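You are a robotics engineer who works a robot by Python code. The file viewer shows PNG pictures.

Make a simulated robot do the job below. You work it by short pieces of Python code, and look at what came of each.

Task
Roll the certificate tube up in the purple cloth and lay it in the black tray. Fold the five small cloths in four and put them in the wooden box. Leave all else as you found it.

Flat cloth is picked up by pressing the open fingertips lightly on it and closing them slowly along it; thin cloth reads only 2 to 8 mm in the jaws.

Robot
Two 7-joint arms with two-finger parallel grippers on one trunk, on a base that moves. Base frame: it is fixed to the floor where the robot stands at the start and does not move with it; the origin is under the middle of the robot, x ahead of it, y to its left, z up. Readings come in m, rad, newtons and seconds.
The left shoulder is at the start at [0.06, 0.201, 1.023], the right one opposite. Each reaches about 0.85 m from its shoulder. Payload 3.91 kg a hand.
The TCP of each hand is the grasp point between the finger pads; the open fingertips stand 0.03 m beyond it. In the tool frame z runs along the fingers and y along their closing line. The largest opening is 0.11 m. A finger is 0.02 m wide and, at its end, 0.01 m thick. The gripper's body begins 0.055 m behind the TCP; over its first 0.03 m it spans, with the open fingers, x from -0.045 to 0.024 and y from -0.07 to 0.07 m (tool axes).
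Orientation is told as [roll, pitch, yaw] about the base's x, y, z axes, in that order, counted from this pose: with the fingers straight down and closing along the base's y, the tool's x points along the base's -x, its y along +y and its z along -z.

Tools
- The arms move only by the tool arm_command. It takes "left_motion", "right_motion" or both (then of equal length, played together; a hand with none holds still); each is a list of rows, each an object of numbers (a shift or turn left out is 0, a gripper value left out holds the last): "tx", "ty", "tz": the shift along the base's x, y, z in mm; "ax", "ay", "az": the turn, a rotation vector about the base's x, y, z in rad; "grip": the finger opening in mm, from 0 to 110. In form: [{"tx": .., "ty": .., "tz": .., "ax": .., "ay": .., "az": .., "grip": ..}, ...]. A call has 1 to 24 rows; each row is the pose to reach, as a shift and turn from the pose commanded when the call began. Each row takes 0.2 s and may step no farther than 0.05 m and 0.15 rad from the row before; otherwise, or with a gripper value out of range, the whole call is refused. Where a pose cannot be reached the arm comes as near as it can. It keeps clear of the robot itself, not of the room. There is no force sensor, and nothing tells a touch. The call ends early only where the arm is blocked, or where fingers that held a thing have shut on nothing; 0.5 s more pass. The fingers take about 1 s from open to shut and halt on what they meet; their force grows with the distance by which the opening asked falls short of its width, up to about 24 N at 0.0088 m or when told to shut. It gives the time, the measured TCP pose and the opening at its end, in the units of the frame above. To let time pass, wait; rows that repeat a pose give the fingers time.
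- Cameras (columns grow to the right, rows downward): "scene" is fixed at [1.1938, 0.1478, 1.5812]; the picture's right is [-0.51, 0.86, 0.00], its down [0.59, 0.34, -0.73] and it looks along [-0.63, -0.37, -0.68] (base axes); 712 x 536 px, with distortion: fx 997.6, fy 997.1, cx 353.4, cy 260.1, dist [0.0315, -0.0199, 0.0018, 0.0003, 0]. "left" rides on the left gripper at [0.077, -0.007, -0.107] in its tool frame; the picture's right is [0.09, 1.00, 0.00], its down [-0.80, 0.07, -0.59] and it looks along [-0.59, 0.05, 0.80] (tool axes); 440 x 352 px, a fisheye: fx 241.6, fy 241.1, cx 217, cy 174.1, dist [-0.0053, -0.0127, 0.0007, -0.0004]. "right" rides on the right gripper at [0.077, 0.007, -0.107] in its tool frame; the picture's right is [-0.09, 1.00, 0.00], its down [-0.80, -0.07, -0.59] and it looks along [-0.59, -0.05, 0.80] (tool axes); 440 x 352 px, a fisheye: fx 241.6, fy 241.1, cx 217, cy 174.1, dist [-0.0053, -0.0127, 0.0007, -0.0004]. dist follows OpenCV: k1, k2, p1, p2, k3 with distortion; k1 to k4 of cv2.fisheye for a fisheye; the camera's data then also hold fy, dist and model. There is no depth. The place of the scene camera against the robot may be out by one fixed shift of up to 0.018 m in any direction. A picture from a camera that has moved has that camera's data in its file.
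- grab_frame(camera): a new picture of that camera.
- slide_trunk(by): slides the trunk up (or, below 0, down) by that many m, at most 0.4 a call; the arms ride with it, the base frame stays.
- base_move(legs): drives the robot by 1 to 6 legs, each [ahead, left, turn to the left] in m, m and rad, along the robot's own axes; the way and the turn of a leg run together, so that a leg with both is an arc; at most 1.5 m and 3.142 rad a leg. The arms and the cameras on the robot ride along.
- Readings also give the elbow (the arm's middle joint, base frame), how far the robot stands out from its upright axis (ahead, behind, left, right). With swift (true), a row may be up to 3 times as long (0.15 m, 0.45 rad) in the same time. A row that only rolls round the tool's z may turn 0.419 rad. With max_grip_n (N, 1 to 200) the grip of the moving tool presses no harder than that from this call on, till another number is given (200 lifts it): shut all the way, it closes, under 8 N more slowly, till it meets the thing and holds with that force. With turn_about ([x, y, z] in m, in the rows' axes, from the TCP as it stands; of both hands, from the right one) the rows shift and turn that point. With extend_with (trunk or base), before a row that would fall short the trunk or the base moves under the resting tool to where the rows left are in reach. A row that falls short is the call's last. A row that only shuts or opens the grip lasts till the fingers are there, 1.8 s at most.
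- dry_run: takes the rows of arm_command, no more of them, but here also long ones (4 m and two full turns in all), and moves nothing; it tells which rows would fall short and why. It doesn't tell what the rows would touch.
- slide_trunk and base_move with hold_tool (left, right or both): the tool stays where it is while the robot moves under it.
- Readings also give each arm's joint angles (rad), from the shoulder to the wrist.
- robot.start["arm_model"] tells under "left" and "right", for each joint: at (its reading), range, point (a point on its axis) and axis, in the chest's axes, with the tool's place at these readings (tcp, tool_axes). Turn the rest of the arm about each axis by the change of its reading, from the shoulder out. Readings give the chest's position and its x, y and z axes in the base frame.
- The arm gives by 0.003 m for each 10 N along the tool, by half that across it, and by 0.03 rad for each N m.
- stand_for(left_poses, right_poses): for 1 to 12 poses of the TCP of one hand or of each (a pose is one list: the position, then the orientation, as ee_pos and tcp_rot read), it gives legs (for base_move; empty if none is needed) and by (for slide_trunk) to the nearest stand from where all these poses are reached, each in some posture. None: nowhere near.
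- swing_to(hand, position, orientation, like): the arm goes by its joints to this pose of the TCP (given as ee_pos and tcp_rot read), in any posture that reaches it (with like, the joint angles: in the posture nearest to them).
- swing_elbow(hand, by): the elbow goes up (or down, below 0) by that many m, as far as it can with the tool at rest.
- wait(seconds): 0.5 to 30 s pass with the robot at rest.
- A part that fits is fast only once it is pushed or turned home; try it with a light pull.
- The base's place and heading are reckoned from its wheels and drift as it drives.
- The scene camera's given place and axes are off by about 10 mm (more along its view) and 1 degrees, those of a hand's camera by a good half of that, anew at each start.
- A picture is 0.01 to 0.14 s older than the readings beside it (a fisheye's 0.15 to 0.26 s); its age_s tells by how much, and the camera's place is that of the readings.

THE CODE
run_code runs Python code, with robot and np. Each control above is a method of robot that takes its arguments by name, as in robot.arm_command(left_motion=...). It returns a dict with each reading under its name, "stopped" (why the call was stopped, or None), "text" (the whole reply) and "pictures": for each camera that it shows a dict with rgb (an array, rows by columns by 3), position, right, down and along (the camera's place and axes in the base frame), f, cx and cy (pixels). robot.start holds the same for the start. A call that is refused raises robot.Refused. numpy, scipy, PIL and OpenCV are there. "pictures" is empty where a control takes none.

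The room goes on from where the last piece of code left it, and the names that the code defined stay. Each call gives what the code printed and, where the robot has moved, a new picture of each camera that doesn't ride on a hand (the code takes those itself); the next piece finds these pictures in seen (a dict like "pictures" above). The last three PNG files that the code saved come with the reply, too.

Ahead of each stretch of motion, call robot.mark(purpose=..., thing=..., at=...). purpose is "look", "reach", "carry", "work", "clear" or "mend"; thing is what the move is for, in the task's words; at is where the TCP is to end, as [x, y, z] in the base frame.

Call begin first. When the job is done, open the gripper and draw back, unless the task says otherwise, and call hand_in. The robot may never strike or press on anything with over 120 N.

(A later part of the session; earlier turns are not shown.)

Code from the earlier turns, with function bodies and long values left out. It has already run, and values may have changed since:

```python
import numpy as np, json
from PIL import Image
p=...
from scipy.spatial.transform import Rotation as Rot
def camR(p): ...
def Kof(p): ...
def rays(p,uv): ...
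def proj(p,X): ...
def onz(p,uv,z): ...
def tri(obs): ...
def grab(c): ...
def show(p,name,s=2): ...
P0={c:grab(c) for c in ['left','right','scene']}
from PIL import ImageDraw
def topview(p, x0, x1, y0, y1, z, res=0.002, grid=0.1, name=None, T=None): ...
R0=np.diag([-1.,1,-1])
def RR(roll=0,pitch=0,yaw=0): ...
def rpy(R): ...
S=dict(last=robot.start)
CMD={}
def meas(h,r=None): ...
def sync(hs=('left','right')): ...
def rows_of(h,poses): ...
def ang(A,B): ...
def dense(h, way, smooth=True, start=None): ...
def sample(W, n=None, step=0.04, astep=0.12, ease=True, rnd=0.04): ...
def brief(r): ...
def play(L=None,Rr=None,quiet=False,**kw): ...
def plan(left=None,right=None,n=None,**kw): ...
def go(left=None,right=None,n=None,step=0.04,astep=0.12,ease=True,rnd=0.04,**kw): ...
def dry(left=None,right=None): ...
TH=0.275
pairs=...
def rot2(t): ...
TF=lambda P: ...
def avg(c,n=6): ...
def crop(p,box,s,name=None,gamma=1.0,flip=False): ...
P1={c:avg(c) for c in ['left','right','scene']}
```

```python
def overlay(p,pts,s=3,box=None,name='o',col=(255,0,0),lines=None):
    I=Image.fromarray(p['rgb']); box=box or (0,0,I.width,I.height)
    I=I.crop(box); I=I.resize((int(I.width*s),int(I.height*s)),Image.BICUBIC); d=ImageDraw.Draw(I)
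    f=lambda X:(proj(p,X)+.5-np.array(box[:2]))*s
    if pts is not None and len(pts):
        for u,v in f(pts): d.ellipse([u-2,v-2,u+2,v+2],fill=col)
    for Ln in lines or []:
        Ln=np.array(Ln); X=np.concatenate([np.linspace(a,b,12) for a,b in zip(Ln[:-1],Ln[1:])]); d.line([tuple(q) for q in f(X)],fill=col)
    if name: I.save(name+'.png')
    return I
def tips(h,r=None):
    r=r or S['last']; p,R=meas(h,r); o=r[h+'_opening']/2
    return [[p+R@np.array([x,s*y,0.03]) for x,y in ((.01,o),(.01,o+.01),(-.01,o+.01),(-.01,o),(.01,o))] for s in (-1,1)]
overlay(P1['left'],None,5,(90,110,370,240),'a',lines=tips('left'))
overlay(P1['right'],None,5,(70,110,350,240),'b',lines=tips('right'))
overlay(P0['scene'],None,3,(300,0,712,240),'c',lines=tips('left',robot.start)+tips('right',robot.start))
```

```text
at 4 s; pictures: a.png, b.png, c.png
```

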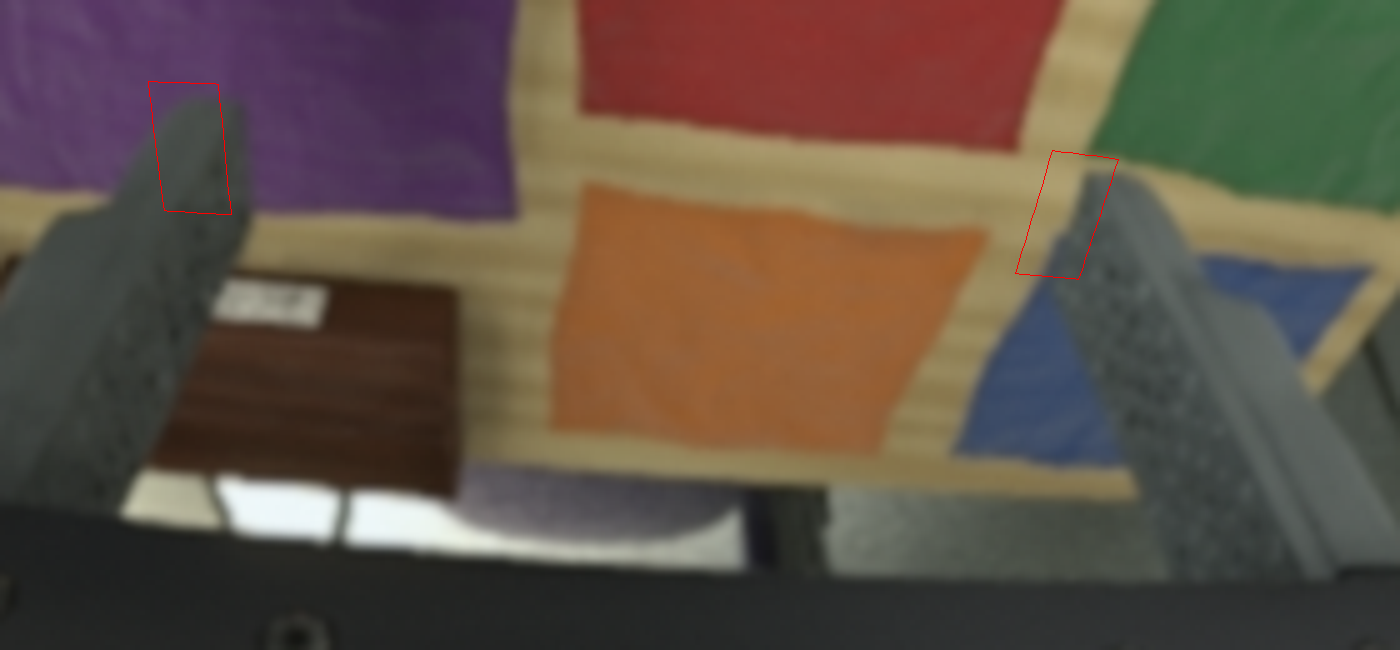

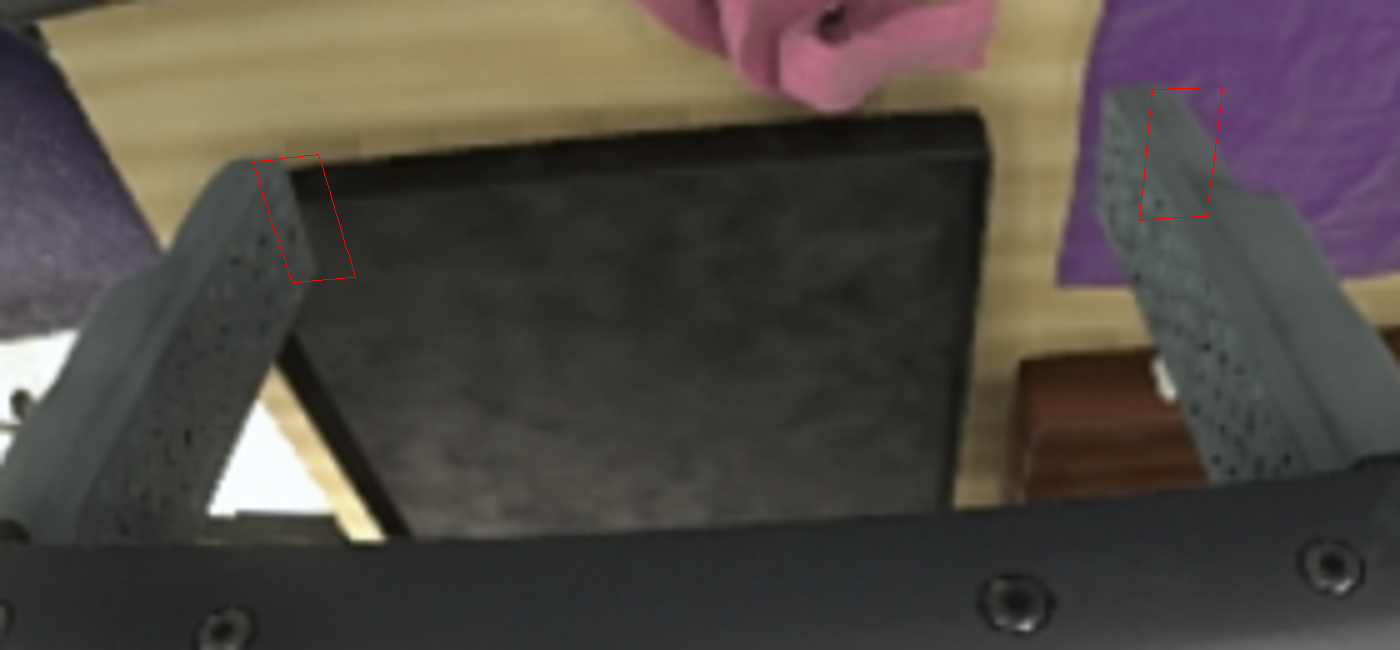

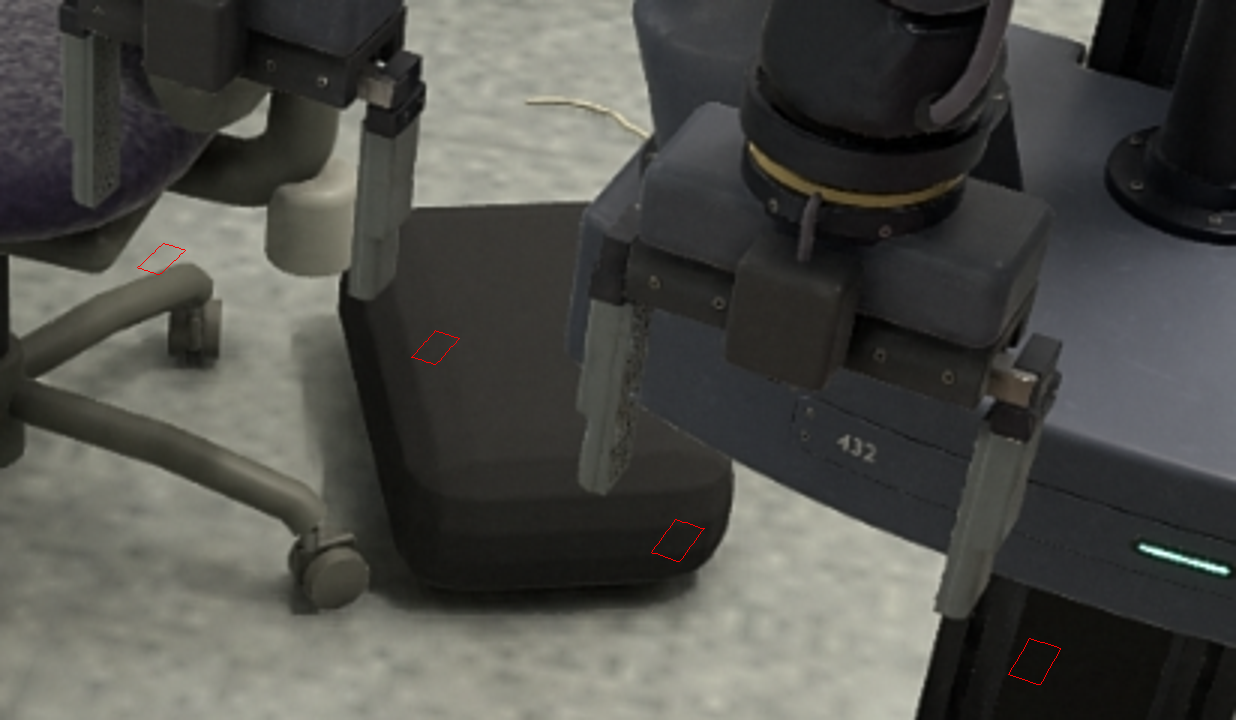

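```python
from scipy.optimize import least_squares
COR={c:np.zeros(6) for c in ('left','right','scene')}
def cor(p,c,x=None):
    x=COR[c] if x is None else x
    q=dict(p); R=camR(p); q['position']=p['position']+R@x[:3]; R2=R@Rot.from_rotvec(x[3:]).as_matrix()
    q['right'],q['down'],q['along']=R2.T; return q
r1=S['last']
def tp(h,r,x,y): 
    p,R=meas(h,r); return p+R@np.array([x,y,0.03])
u5=lambda a,o:(np.array(a)/5-.5+o); u3=lambda a:(np.array(a)/3-.5+(300,0)); u25=lambda a:(np.array(a)+.5)/2.5-.5; u2=lambda a:(np.array(a)+.5)/2-.5
FIX=[]
for a,x,y in (((240,100),.009,-.055),((252,222),-.009,-.055),((1087,175),.009,.055),((1052,282),-.009,.055)): FIX.append(('left',P1['left'],u5(a,(90,110)),tp('left',r1,x,y),1.0))
for a,x,y in (((283,163),.009,-.055),((315,272),-.009,-.055),((1105,92),.009,.055),((1097,215),-.009,.055)): FIX.append(('right',P1['right'],u5(a,(70,110)),tp('right',r1,x,y),1.0))
for a,h,y in (((84,205),'right',-.06),((361,298),'right',.06),((592,490),'left',-.06),((948,615),'left',.06)): FIX.append(('scene',P0['scene'],u3(a),tp(h,robot.start,-.009,y),1.5))
OBS=[]
for k,(a,b) in pairs.items():
    if k!='tray_nl': OBS+=[(k,'left',P1['left'],u25(a)),(k,'right',P1['right'],u25(b))]
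OBS+=[('pur_nr','scene',P0['scene'],u2((1185,890))),('pur_nr','left',P0['left'],u2((564,276))),('pur_nr','right',P0['right'],u2((794,357))),
 ('pur_nl','left',P0['left'],u2((861,245))),('pur_fr','right',P0['right'],u2((752,521))),('red_fr','left',P0['left'],u2((822,414))),
 ('T_nr','scene',P0['scene'],u2((214,644))),('T_nr','left',P0['left'],u2((72,339))),('T_nr','right',P1['right'],u25((150,190))),
 ('F1','left',P0['left'],u2((277,175))),('F1','right',P0['right'],u2((399,229))),('F1','left',P1['left'],u25((154,27))),('F1','right',P1['right'],u25((365,33))),
 ('F2','left',P0['left'],u2((819,119))),('F2','left',P1['left'],u25((818,47))),('F2','right',P1['right'],u25((1018,60))),('F2','right',P0['right'],u2((877,109))),
 ('F3','left',P0['left'],u2((78,120))),('F3','right',P0['right'],u2((160,194)))]
names=sorted({o[0] for o in OBS})
X0=[tri([(o[2],o[3]) for o in OBS if o[0]==n])[0] for n in names]
def res(z):
    C={c:z[6*i:6*i+6] for i,c in enumerate(('left','right','scene'))}; zt=z[18]; X=z[19:].reshape(-1,3); e=[]
    for c,p,uv,Xw,s in FIX: e+=list((proj(cor(p,c,C[c]),Xw)[0]-uv)/s)
    for n,c,p,uv in OBS: e+=list((proj(cor(p,c,C[c]),X[names.index(n)])[0]-uv)/(0.7 if c!='scene' else 2))
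    for n,x in zip(names,X):
        e.append((x[2]-0.01)/0.01 if n[0]=='F' else (x[2]-zt-(0 if n[0]=='T' else 0.002))/0.0015)
    for c in C: e+=list(C[c][:3]/(0.015 if c=='scene' else 0.0035))+list(C[c][3:]/(0.012 if c=='scene' else 0.007))
    return np.array(e)
sol=least_squares(res,np.r_[np.zeros(18),0.727,np.ravel(X0)],loss='soft_l1',x_scale=0.01)
for i,c in enumerate(('left','right','scene')): COR[c]=sol.x[6*i:6*i+6]; print(c,np.round(COR[c],4))
print('zt',sol.x[18],'rms',np.sqrt(np.mean(sol.fun**2))); print(np.round(sol.fun,1))
for n,x in zip(names,sol.x[19:].reshape(-1,3)): print(n,np.round(x@rot2(TH),4))
ps=cor(P1['scene'],'scene')
for nm,uv in (('led',(695,186)),('under led',(690,210)),('top led',(700,163)),('col',(640,328))):
    d=rays(ps,[uv])[0]; t=-ps['position'][1]/d[1]; print(nm,ps['position']+t*d)
```

```text
left [-0.0024 -0.0005  0.0025  0.0102 -0.0101  0.0001]
right [ 0.0067  0.0001 -0.0011 -0.0005 -0.0036  0.0005]
scene [ 0.008   0.0145  0.0009 -0.0086  0.0171 -0.0103]
zt 0.7375947431142386 rms 0.488306918206247
[ 0.3  0.6  0.1  0.1 -0.2 -0.8 -0.2  0.2 -0.2 -0.1  0.3 -0.2  0.2  0.5
  0.  -0.6 -0.1 -0.  -0.7 -0.2  0.2 -0.  -0.1 -0.2 -0.2 -0.6  0.  -0.3
 -0.1  0.1  0.1  0.6  0.4  0.2 -0.8 -0.7  0.4 -0.5  0.3 -0.2 -0.2 -0.2
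  0.3  0.4  0.4 -0.3 -0.1 -0.2 -0.1  0.4  0.2 -0.3 -0.1  0.6  0.2 -0.8
  0.1  1.  -0.  -0.1  0.1  0.5 -0.  -0.5 -0.5  0.9 -0.4  0.4  1.3 -0.
 -0.6  0.3 -0.2  0.4  0.  -0.4  0.4  0.5 -0.2  0.4 -0.2 -0.5  0.1 -0.2
  0.1  0.2  0.2 -0.2 -0.6  0.3  0.  -0.2  0.   0.2 -0.6  0.3 -0.  -0.7
 -0.  -0.1  0.4  0.1 -0.1  0.2  0.2 -0.2 -0.7 -0.2  0.7  1.5 -1.4  0.
  1.9  0.  -0.3 -0.1 -0.5  0.1  0.5  1.   0.1 -0.7  1.4 -0.9]
F1 [ 0.5479 -0.575   0.0045]
F2 [0.5514 0.8716 0.0131]
F3 [ 0.2032 -1.0928  0.0096]
T_nr [ 0.5123 -0.6139  0.7366]
or_nl [0.8816 0.5731 0.7396]
or_nr [0.8714 0.3182 0.7395]
pur_fl [0.9054 0.2787 0.7402]
pur_fr [ 0.8986 -0.0801  0.7398]
pur_nl [0.5494 0.2894 0.7395]
pur_nr [ 0.5459 -0.071   0.74  ]
red_fr [0.8139 0.3155 0.7399]
red_nr [0.5573 0.3118 0.7393]
led [-4.37515614e-01 -2.77555756e-17  3.60792574e-01]
under led [-0.49252664  0.          0.25965033]
top led [-0.39317286  0.          0.44619375]
col [-2.81266477e-01  2.77555756e-17  1.03281779e-01]
at 4 s; pictures: none, as the robot has not moved
```

```python
for z in (0.70,0.74,0.78,0.82):
    print(z,np.round(onz(ps,[(695,186),(690,210),(700,163),(493,120),(497,68),(570,98)],z),3).tolist())
for z in (0.1,0.15,0.2,0.25): print(z,np.round(onz(ps,[(678,353),(580,316),(697,308),(456,390),(530,272)],z),3).tolist())
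AM=robot.start['arm_model']
def fk(h,q,all=False):
    m=AM[h]; R=np.eye(3); t=np.zeros(3); ax=[]; pt=[]
    for i in range(7):
        a=R@np.array(m['axis'][i]); a/=np.linalg.norm(a); p=R@np.array(m['point'][i])+t; ax.append(a); pt.append(p)
        Q=Rot.from_rotvec(a*(q[i]-m['at'][i])).as_matrix(); R=Q@R; t=Q@(t-p)+p
    P=R@np.array(m['tcp'])+t; Rt=R@np.array(m['tool_axes']).T
    return (P,Rt,np.array(ax),np.array(pt)) if all else (P,Rt)
for h in ('left','right'):
    P,Rt=fk(h,r1[h+'_joint angles']); C=np.array(r1['chest axes']).T
    print(h,r1[h+'_joint angles'],C@P+r1['chest position'],r1[h+'_ee_pos'],rpy(Rt))
    pt=np.array(AM[h]['point']); print(np.linalg.norm(pt[3]-pt[1]),np.linalg.norm(pt[5]-pt[3]))
print(r1['text'])
```

```text
0.7 [[0.021, 0.045, 0.7], [0.076, 0.054, 0.7], [-0.034, 0.036, 0.7], [0.024, -0.259, 0.7], [-0.109, -0.312, 0.7], [-0.091, -0.182, 0.7]]
0.74 [[0.075, 0.05, 0.74], [0.127, 0.058, 0.74], [0.023, 0.042, 0.74], [0.078, -0.24, 0.74], [-0.049, -0.29, 0.74], [-0.031, -0.166, 0.74]]
0.78 [[0.129, 0.055, 0.78], [0.179, 0.063, 0.78], [0.079, 0.047, 0.78], [0.132, -0.22, 0.78], [0.011, -0.269, 0.78], [0.028, -0.15, 0.78]]
0.82 [[0.184, 0.061, 0.82], [0.23, 0.068, 0.82], [0.136, 0.053, 0.82], [0.186, -0.201, 0.82], [0.071, -0.247, 0.82], [0.087, -0.134, 0.82]]
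0.1 [[-0.259, 0.085, 0.1], [-0.253, -0.116, 0.1], [-0.399, 0.082, 0.1], [0.05, -0.248, 0.1], [-0.32, -0.252, 0.1]]
0.15 [[-0.209, 0.087, 0.15], [-0.204, -0.106, 0.15], [-0.345, 0.085, 0.15], [0.089, -0.234, 0.15], [-0.269, -0.238, 0.15]]
0.2 [[-0.16, 0.09, 0.2], [-0.155, -0.097, 0.2], [-0.291, 0.087, 0.2], [0.128, -0.22, 0.2], [-0.217, -0.224, 0.2]]
0.25 [[-0.11, 0.092, 0.25], [-0.105, -0.087, 0.25], [-0.236, 0.09, 0.25], [0.167, -0.206, 0.25], [-0.165, -0.21, 0.25]]
left [-0.145, -0.113, -0.449, 1.414, -0.356, 1.461, -0.106] [0.35780317 0.45119135 1.18033364] [0.3595, 0.4502, 1.1803] [-0.00513735 -0.25067327  0.27549396]
0.3379937573388006 0.3119945352085514
right [-0.279, 0.356, 0.168, 1.415, -0.428, 1.292, 0.22] [ 0.49737407 -0.11931072  1.12202846] [0.4991, -0.1196, 1.1208] [-0.00182905 -0.24926089  0.27392027]
0.3379476438740179 0.3120678612097055
clock: 3.9
left_ee_pos: [0.3595, 0.4502, 1.1803]
left_tcp_rot: [-0.003, -0.25, 0.274]
left_opening: 0.1098
left_joint angles: [-0.145, -0.113, -0.449, 1.414, -0.356, 1.461, -0.106]
left_elbow: [0.0221, 0.322, 1.337]
right_ee_pos: [0.4991, -0.1196, 1.1208]
right_tcp_rot: [0.0, -0.248, 0.274]
right_opening: 0.1098
right_joint angles: [-0.279, 0.356, 0.168, 1.415, -0.428, 1.292, 0.22]
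right_elbow: [0.1729, -0.279, 1.332]
left joints allow a turn about the tool's z of: [2.967, -3.142]
right joints allow a turn about the tool's z of: [2.967, -3.491]
trunk travel left (down, up): [-0.467, 0.123]
robot x, y, heading: [-0.0013, -0.0005, -0.005]
stands out: [0.53, 0.29, 0.52, 0.35]
chest position: [0.0013, 0.0005, 1.0229]
chest axes: [[1.0, 0.0, -0.0013], [0.0, 1.0, -0.0005], [0.0013, 0.0005, 1.0]]
at 4 s; pictures: none, as the robot has not moved
```

```python
ZT=0.7376
toT=lambda X: np.array(X,float)@rot2(TH)
def pic(c,n=3): return cor(avg(c,n),c)
PL1,PR1=cor(P1['left'],'left'),cor(P1['right'],'right')
def cyl_res(x):
    u0,k,r=x; e=[]
    A=TF([u0,-0.48,ZT+r]); D=TF([k,1,0]); D/=np.linalg.norm(D)
    for p,uvs in ((ps,[u2(a) for a in ((190,687),(420,736),(655,787),(168,767),(400,817),(636,869))]),(PR1,[u25(a) for a in ((180,246),(300,217),(428,197),(190,285),(310,264),(436,244))])):
        for d in rays(p,uvs):
            n=np.cross(d,D); n/=np.linalg.norm(n); e.append(abs((A-p['position'])@n)-r)
    return np.array(e)*1000
s=least_squares(cyl_res,[0.6,0,0.022]); print(s.x,np.round(s.fun,1))
r=s.x[2]
print('ends scene',toT(onz(ps,[u2((168,724)),u2((649,830))],ZT+r)))
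print('ends right',toT(onz(PR1,[u25((172,267)),u25((438,220))],ZT+r)))
topview(ps,0.45,0.9,-0.7,0.05,ZT+r,res=0.0007,grid=0.05,name='a',T=TF)
topview(PR1,0.45,1.25,-0.7,0.4,ZT,res=0.001,grid=0.05,name='b',T=TF)
topview(PL1,0.45,1.3,-0.3,1.0,ZT,res=0.001,grid=0.05,name='c',T=TF)
```

```text
[0.5922194  0.0039477  0.02145138] [ 0.5  0.7  0.5 -0.3 -1.  -1.4 -1.7 -0.5 -1.6 -1.   1.4 -0.1]
ends scene [[ 0.59089347 -0.60378955  0.75905138]
 [ 0.59243866 -0.33978102  0.75905138]]
ends right [[ 0.59016598 -0.6124184   0.75905138]
 [ 0.59393816 -0.3385957   0.75905138]]
at 4 s; pictures: a.png, b.png, c.png
```

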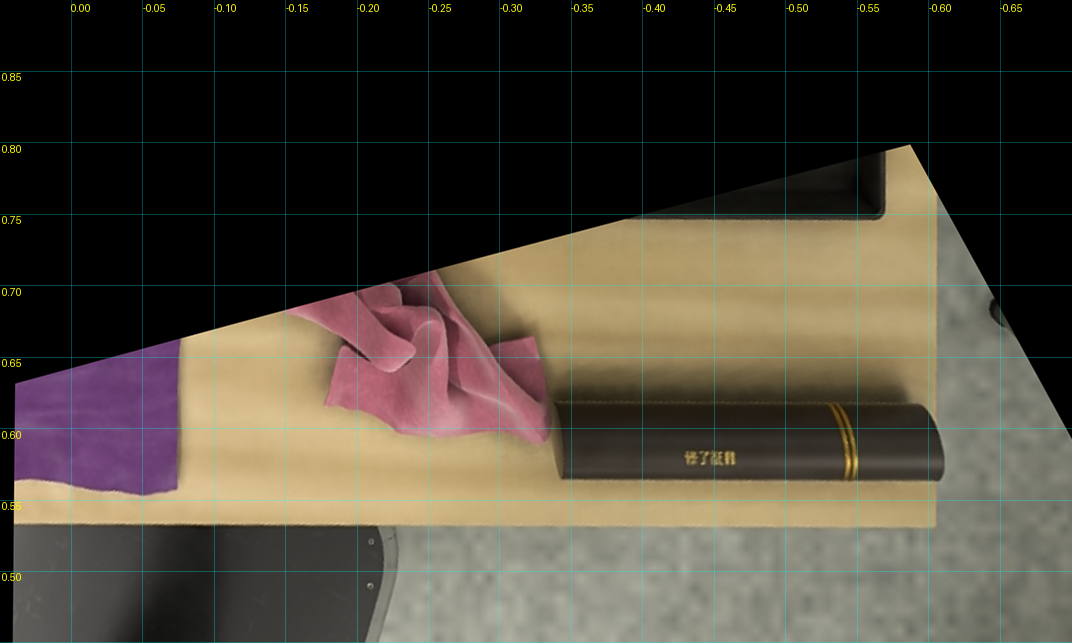

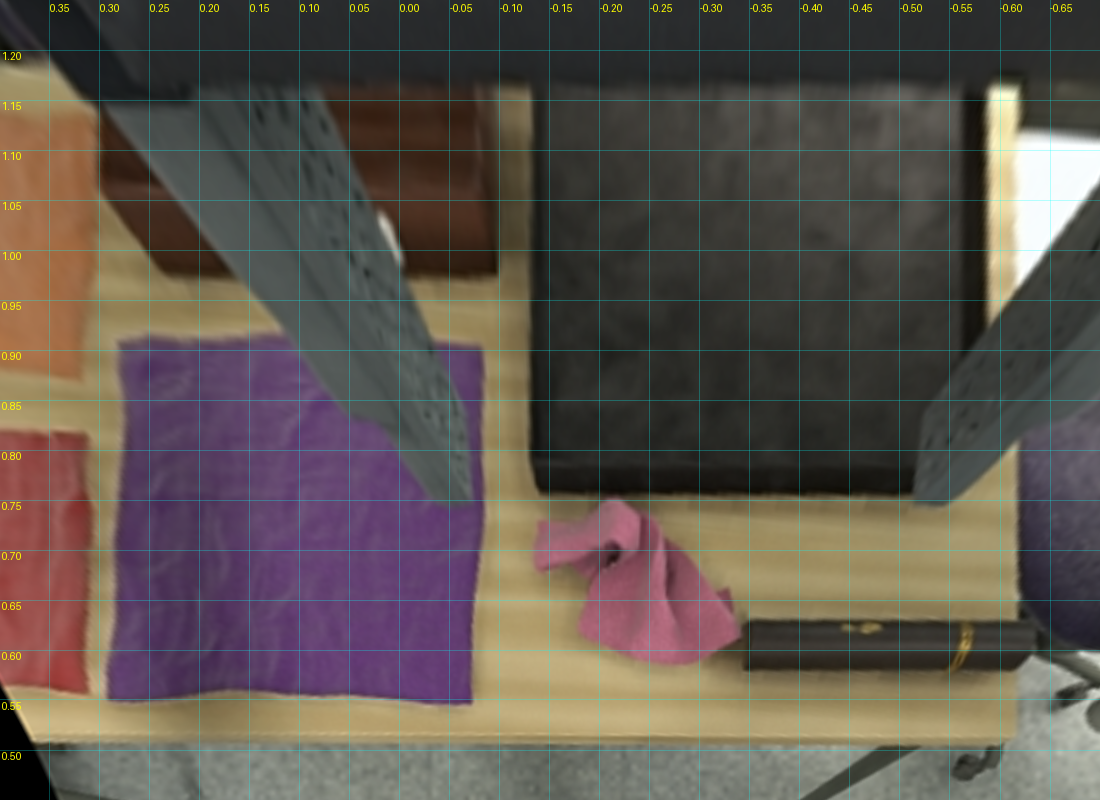

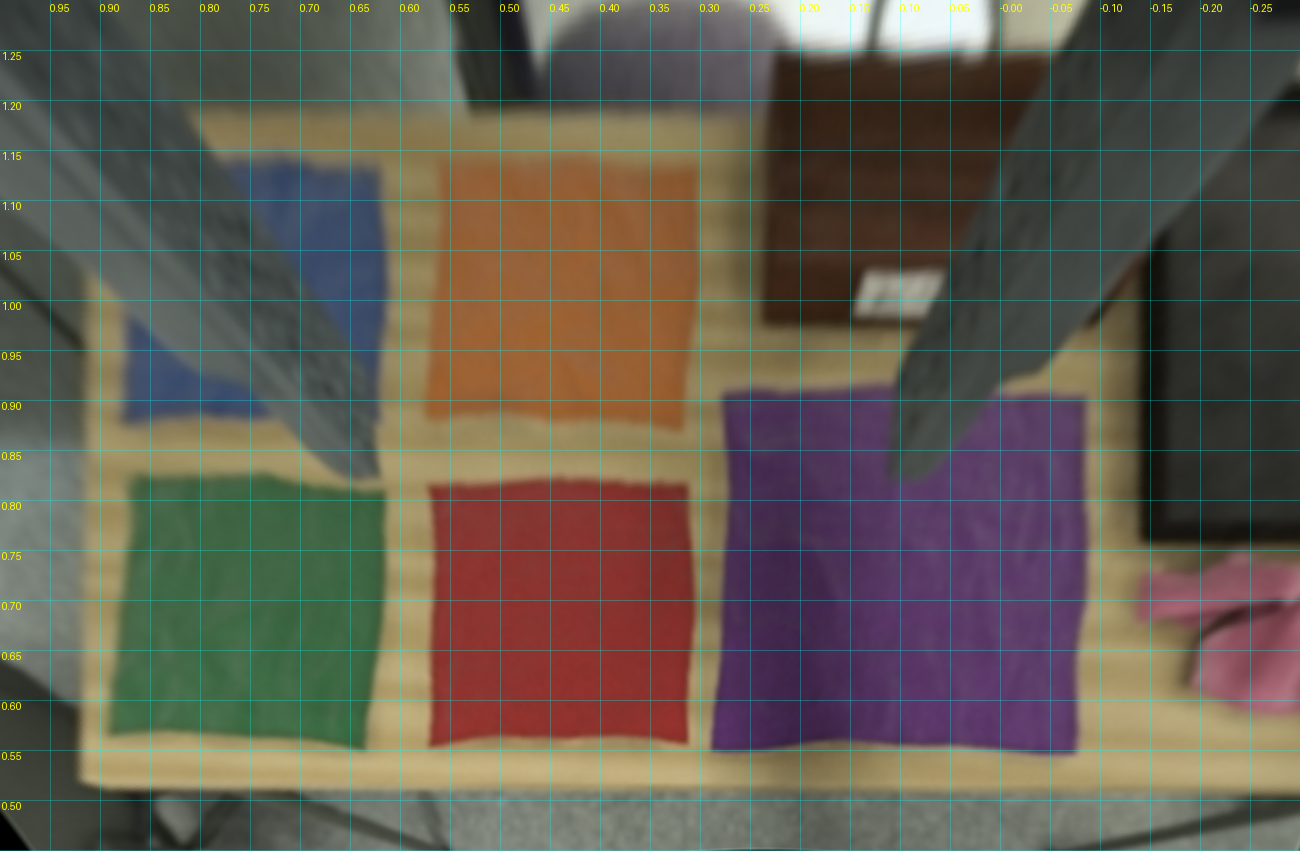

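```python
def base_pose(r=None):
    r=r or S['last']; c=np.array(r['chest position']); a=np.array(r['chest axes'][0]); return c[:2],np.arctan2(a[1],a[0])
def drive(u,v,th=None,**kw):
    xy,h=base_pose(); th=TH if th is None else th
    d=(TF([u,v,0])[:2]-xy)@rot2(h)[:2,:2]; t=th-h
    if abs(t)>1e-3:
        V=np.array([[np.sin(t),-(1-np.cos(t))],[1-np.cos(t),np.sin(t)]])/t; d=np.linalg.solve(V,d)
    r=robot.base_move(legs=[[float(d[0]),float(d[1]),float(t)]],**kw); S['last']=r; sync()
    xy,h=base_pose(); print('base',np.round(toT([*xy,0]),4),round(h,4),r['robot x, y, heading'],r['stopped']); return r
robot.mark(purpose='reach',thing='certificate tube',at=list(TF([0.592,-0.472,0.775])))
r=drive(0.265,0.105); print(r['text'])
P2={c:pic(c) for c in ('left','right')}
topview(P2['right'],0.45,1.25,-0.7,0.6,ZT,res=0.001,grid=0.05,name='b',T=TF)
topview(P2['left'],0.45,1.3,-0.3,1.0,ZT,res=0.001,grid=0.05,name='c',T=TF)
```

```text
base [0.2613 0.1026 0.    ] 0.2792 [0.2228, 0.1691, 0.275] None
clock: 6.2
left_ee_pos: [0.4439, 0.7007, 1.1801]
left_tcp_rot: [-0.004, -0.248, 0.555]
left_opening: 0.1098
left_joint angles: [-0.145, -0.113, -0.449, 1.414, -0.358, 1.461, -0.105]
left_elbow: [0.155, 0.484, 1.337]
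right_ee_pos: [0.7353, 0.1917, 1.1206]
right_tcp_rot: [0.0, -0.246, 0.553]
right_opening: 0.1098
right_joint angles: [-0.279, 0.358, 0.168, 1.414, -0.428, 1.292, 0.22]
right_elbow: [0.466, -0.052, 1.332]
trunk travel left (down, up): [-0.467, 0.123]
robot x, y, heading: [0.2228, 0.1691, 0.275]
stands out: [0.53, 0.29, 0.52, 0.35]
chest position: [0.2236, 0.1697, 1.0229]
chest axes: [[0.9613, 0.2756, -0.0016], [-0.2756, 0.9613, -0.0007], [0.0013, 0.0011, 1.0]]
at 6 s; pictures: scene, b.png, c.png
```

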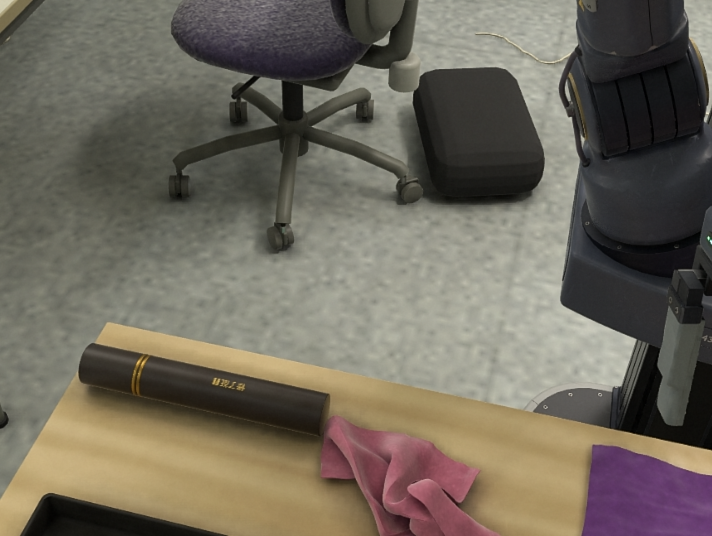

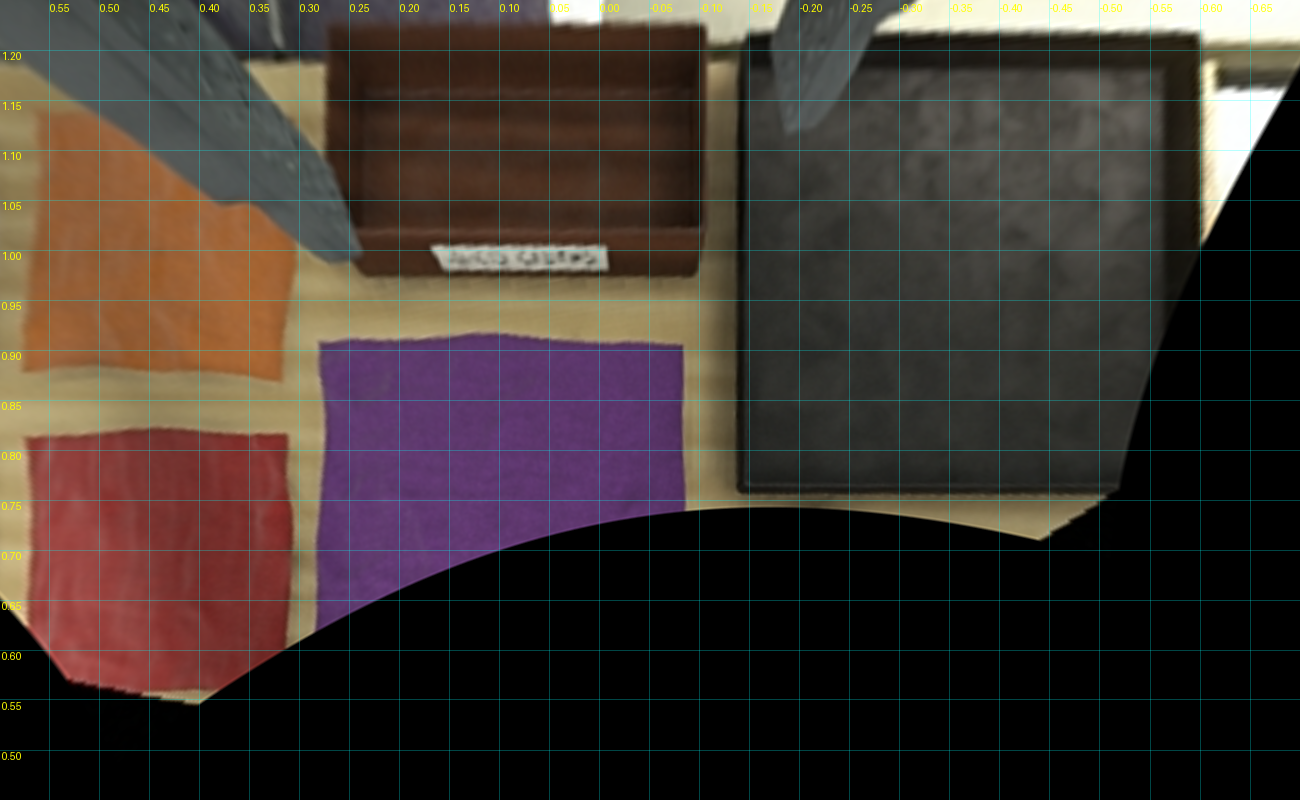

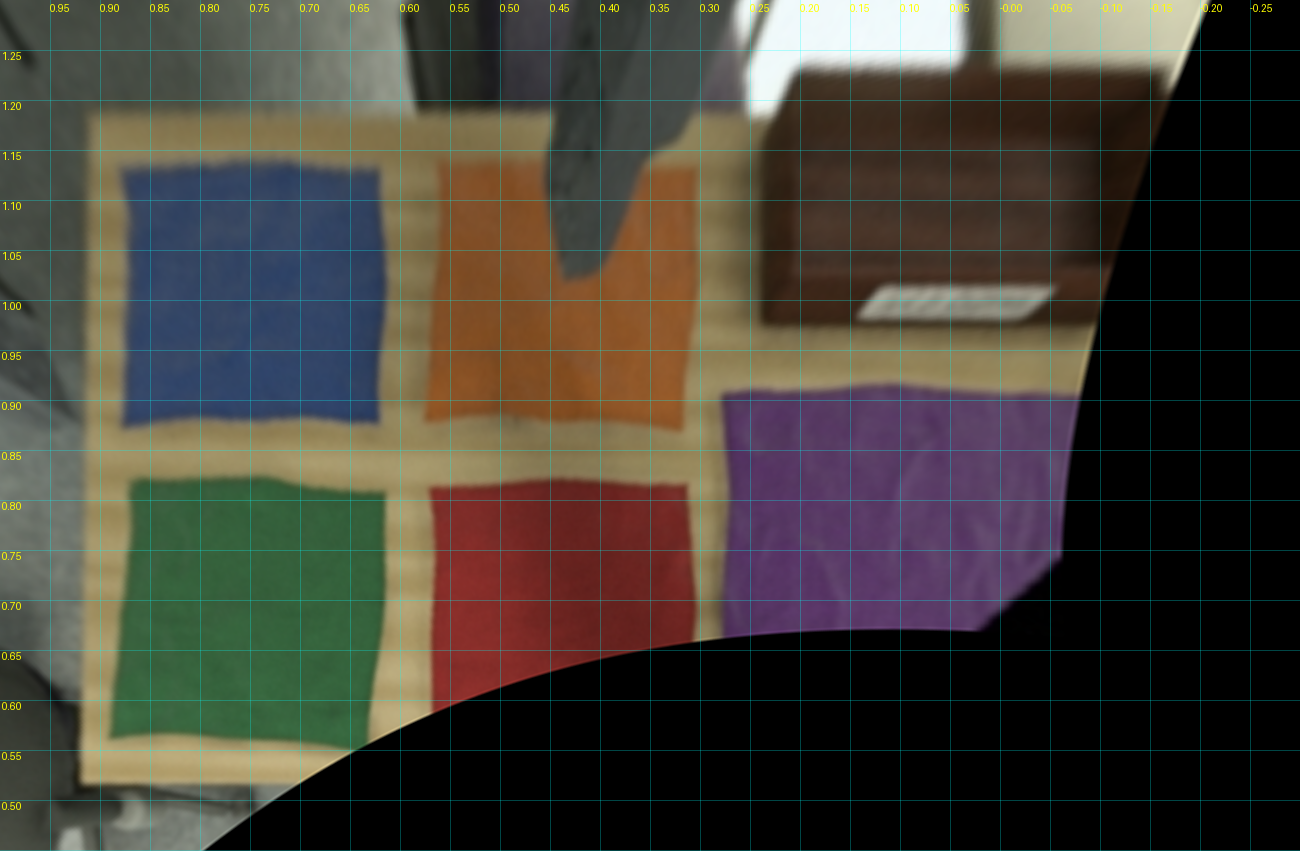

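```python
H=np.pi/2
def ORI(yaw=0,pitch=0,roll=0):
    return rot2(TH)@Rot.from_rotvec([roll,pitch,0]).as_matrix()@rot2(yaw)@R0
def W(u,v,h,yaw=0,pitch=0,roll=0,g=None,tip=0.03):
    R=ORI(yaw,pitch,roll); return (TF([u,v,ZT+h])-R[:,2]*tip,R,g)
def tipT(h,r=None):
    p,R=meas(h,r); return toT(p+0.03*R[:,2])-[0,0,ZT]
def mark(p,t,w): robot.mark(purpose=p,thing=t,at=[float(x) for x in (w[0] if isinstance(w,tuple) else w)])
wr=[W(0.592,-0.472,0.10,H,g=80)]; wl=[W(0.60,0.33,0.22,-H,g=60)]
print(dry(left=wl,right=wr+[W(0.592,-0.472,0.005,H),W(0.592,-0.472,0.1,H),W(0.68,0.105,0.1,H),W(0.68,0.105,0.005,H)]))
mark('reach','certificate tube',W(0.592,-0.472,0.006,H))
r=go(left=wl,right=wr,step=0.045,astep=0.13)
p=pic('right'); q=pic('scene'); 
tube=lambda u,v,r,L=0.265,k=0:[[TF([u+s*r+k*e,v+e,ZT+0.021]) for s,e in ((-1,-L/2),(1,-L/2),(1,L/2),(-1,L/2),(-1,-L/2))]]
overlay(p,None,2.5,None,'a',lines=tube(0.592,-0.472,0.021))
overlay(q,None,2,None,'b',lines=tips('right'))
print(r['text'])
```

```text
Traceback (most recent call last):
  File "code14", line 11, in <module>
    print(dry(left=wl,right=wr+[W(0.592,-0.472,0.005,H),W(0.592,-0.472,0.1,H),W(0.68,0.105,0.1,H),W(0.68,0.105,0.005,H)]))
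          ~~~^^^^^^^^^^^^^^^^^^^^^^^^^^^^^^^^^^^^^^^^^^^^^^^^^^^^^^^^^^^^^^^^^^^^^^^^^^^^^^^^^^^^^^^^^^^^^^^^^^^^^^^^^^^^
  File "code5", line 83, in dry
    r=robot.dry_run(**a); return r['text']
Refused: give rows for one hand, or as many for the one as for the other
at 6 s; pictures: none, as the robot has not moved
```

```python
def dry(left=None,right=None):
    a={}
    for h,w in (('left',left),('right',right)):
        if w: a[h+'_motion']=rows_of(h,dense(h,w)[1:])
    n=max(len(v) for v in a.values())
    for k in a: a[k]=a[k]+[a[k][-1]]*(n-len(a[k]))
    return robot.dry_run(**a)['text']
t=dry(left=wl,right=wr+[W(0.592,-0.472,0.005,H),W(0.592,-0.472,0.1,H),W(0.68,0.105,0.1,H),W(0.68,0.105,0.005,H)]); print(t)
if 'every row is in reach' in t:
    mark('reach','certificate tube',W(0.592,-0.472,0.006,H))
    r=go(left=wl,right=wr,step=0.045,astep=0.13)
    p=pic('right'); q=pic('scene')
    tube=lambda u,v,r,L=0.265,k=0:[[TF([u+s*r+k*e,v+e,ZT+0.021]) for s,e in ((-1,-L/2),(1,-L/2),(1,L/2),(-1,L/2),(-1,-L/2))]]
    overlay(p,None,2.5,None,'a',lines=tube(0.592,-0.472,0.021))
    overlay(q,None,2,None,'b',lines=tips('right'))
    print(r['text'])
```

```text
every row is in reach
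t=10.5 stop=None
 left: [0.4878 0.479  0.9883] rpy [ 0.002 -0.002 -1.295] open 61.2 err [-0.  -1.5  0.7]
 right: [ 0.6974 -0.2938  0.8676] rpy [0.003 0.    1.843] open 80.2 err [-0.5 -0.3  0. ]
clock: 10.5
left_ee_pos: [0.4878, 0.479, 0.9883]
left_tcp_rot: [0.002, -0.002, -1.295]
left_opening: 0.0612
left_joint angles: [-0.4, 0.058, -0.286, 2.086, -0.377, 1.07, -1.264]
left_elbow: [0.212, 0.488, 1.343]
right_ee_pos: [0.6974, -0.2938, 0.8676]
right_tcp_rot: [0.003, 0.0, 1.843]
right_opening: 0.0802
right_joint angles: [0.833, 0.443, -0.082, 1.559, -0.237, 0.88, -2.339]
right_elbow: [0.486, -0.179, 1.273]
left joints allow a turn about the tool's z of: [1.745, -4.189]
right joints allow a turn about the tool's z of: [6.283, -0.873]
trunk travel left (down, up): [-0.467, 0.123]
robot x, y, heading: [0.2228, 0.1692, 0.275]
stands out: [0.4, 0.29, 0.38, 0.68]
chest position: [0.2236, 0.1682, 1.0229]
chest axes: [[0.9613, 0.2755, -0.0012], [-0.2755, 0.9613, 0.0008], [0.0013, -0.0004, 1.0]]
at 11 s; pictures: scene, a.png, b.png
```

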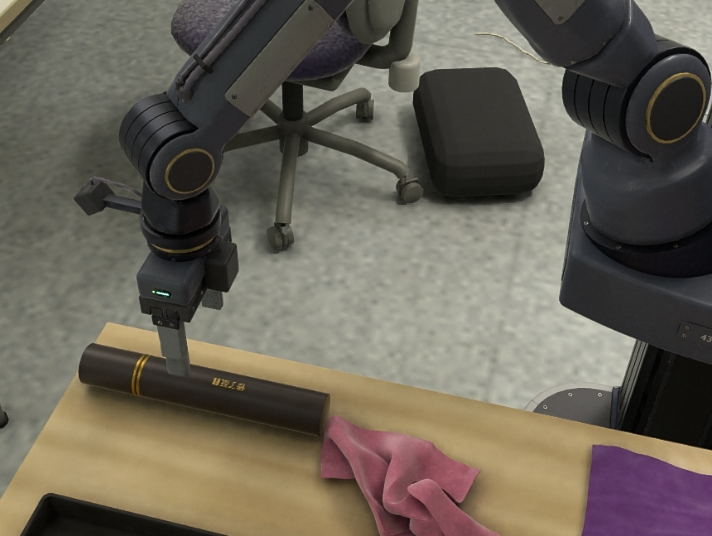

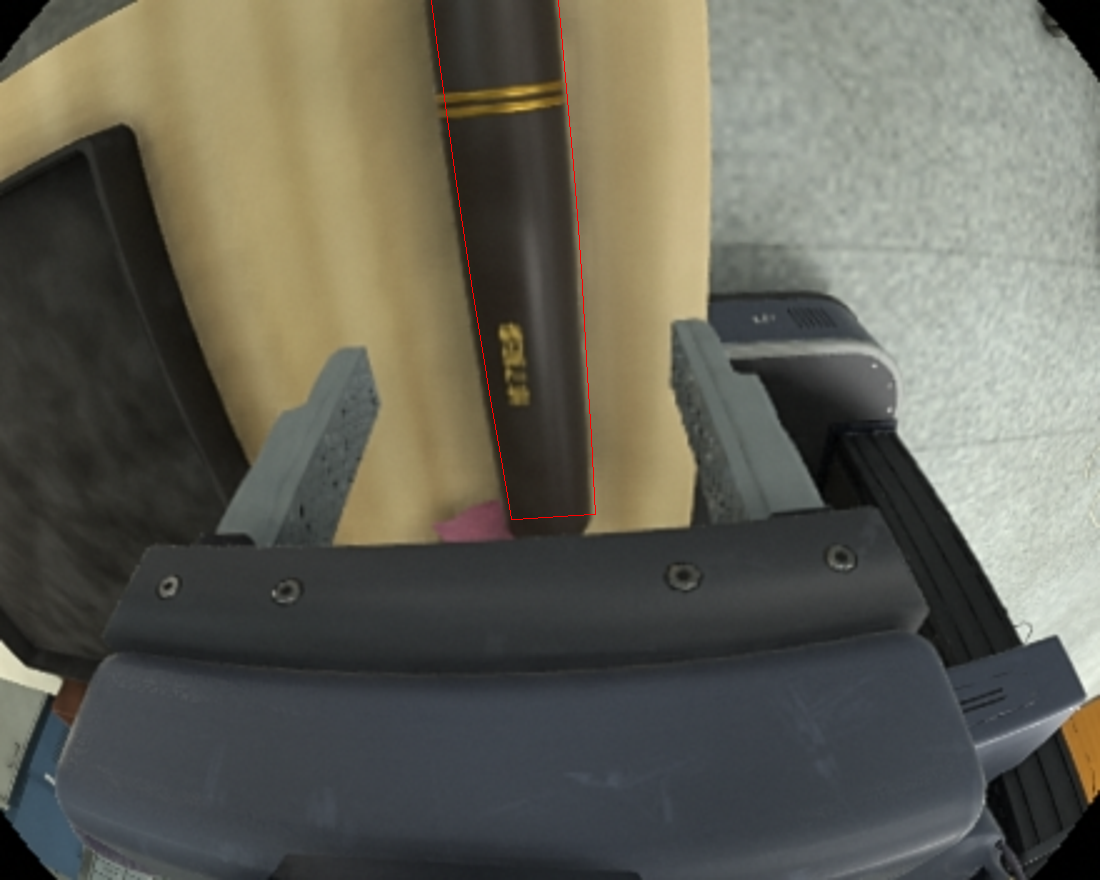

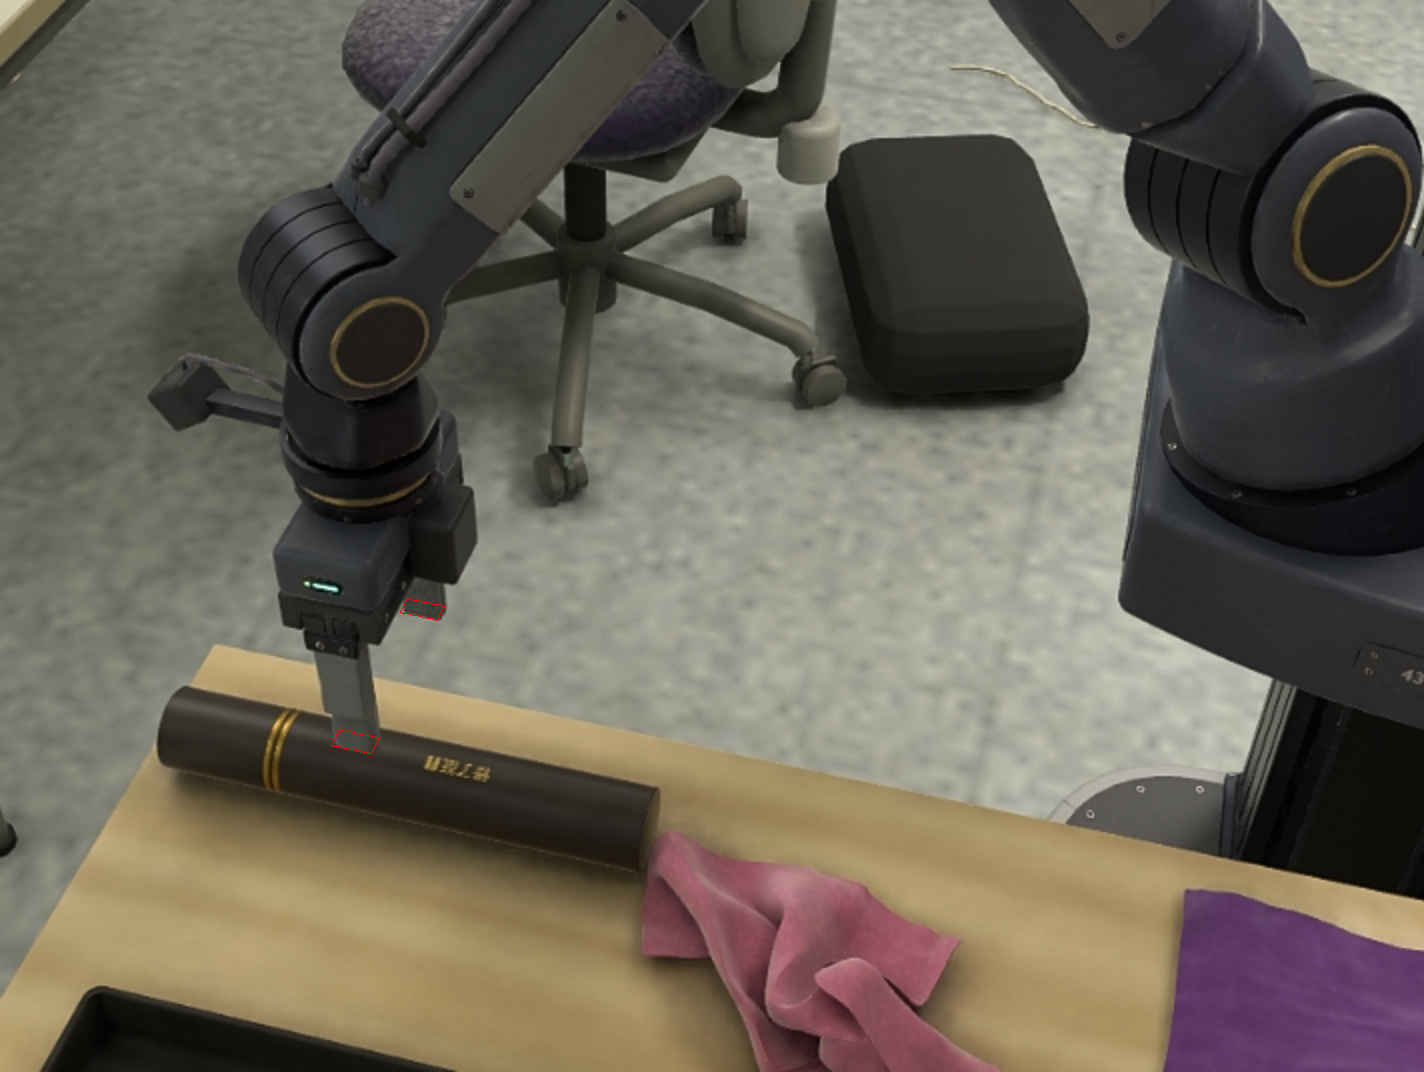

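```python
def hold(h,g,n=1): return [(CMD[h][0],CMD[h][1],g)]*n
r=go(right=[W(0.593,-0.472,0.007,H,g=66)],step=0.03)
r=play(Rr=hold('right',0),max_grip_n=10)
p=pic('right'); show(p,'a',2)
```

```text
t=12.2 stop=None
 left: [0.4876 0.4789 0.9883] rpy [ 0.002 -0.002 -1.293] open 61.2 err [-0.2 -1.6  0.7]
 right: [ 0.6978 -0.2935  0.7743] rpy [ 0.005 -0.002  1.843] open 65.0 err [-1.1 -0.3 -0.3]
t=13.8 stop=None
 left: [0.4877 0.4789 0.9883] rpy [ 0.    -0.002 -1.293] open 61.2 err [-0.1 -1.6  0.7]
 right: [ 0.6984 -0.2937  0.7747] rpy [ 0.003 -0.004  1.843] open 42.6 err [-0.5 -0.5  0.1]
at 14 s; pictures: scene, a.png
```

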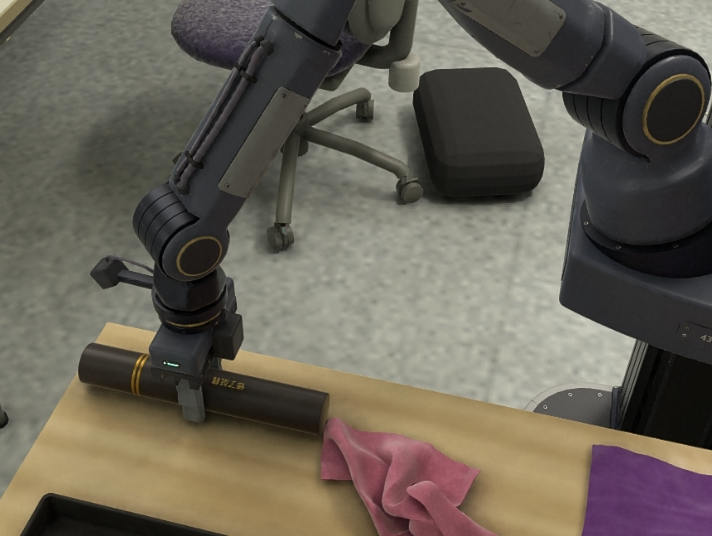

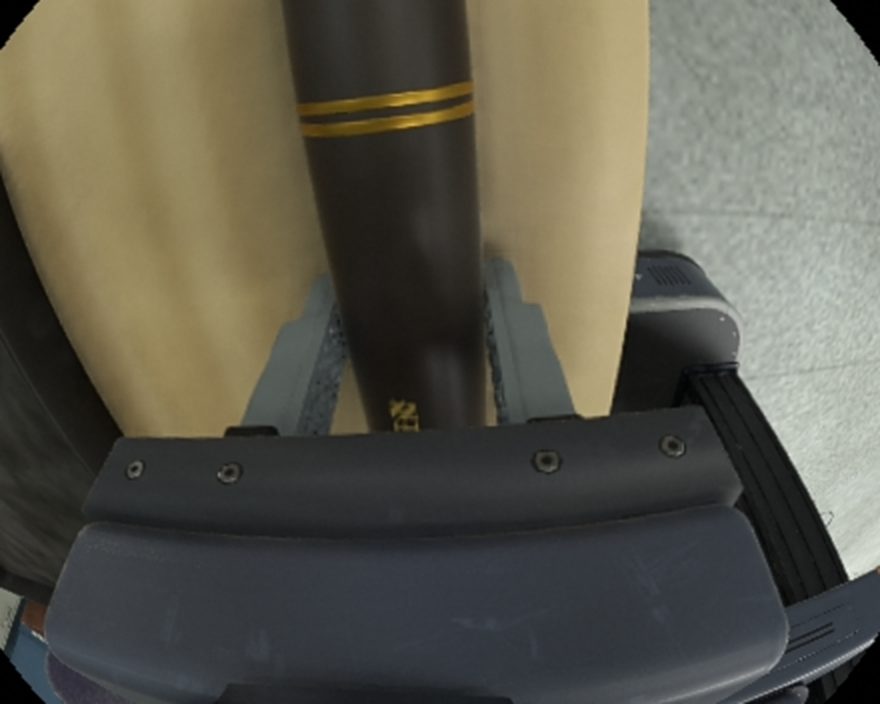

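```python
w=[W(0.593,-0.472,0.09,H),W(0.62,-0.35,0.11,H),W(0.672,0.02,0.11,H),W(0.672,0.105,0.08,H),W(0.672,0.105,0.022,H)]
mark('carry','certificate tube onto the purple cloth',W(0.672,0.105,0.008,H))
L,Rr=plan(right=w,step=0.04,rnd=0.03); Rr+=[W(0.672,0.105,0.014,H,g=0),W(0.672,0.105,0.0085,H,g=0)]
r=play(Rr=Rr)
p=pic('right'); q=pic('left'); show(p,'a',2); overlay(q,None,2.5,None,'b',lines=tube(0.672,0.105,0.0215))
```

```text
t=19.2 stop=None
 left: [0.4873 0.4803 0.9879] rpy [ 0.    -0.003 -1.293] open 61.2 err [-0.5 -0.2  0.3]
 right: [0.6175 0.284  0.7764] rpy [ 0.003 -0.002  1.843] open 42.6 err [-0.7  0.5  0.3]
at 19 s; pictures: scene, a.png, b.png
```

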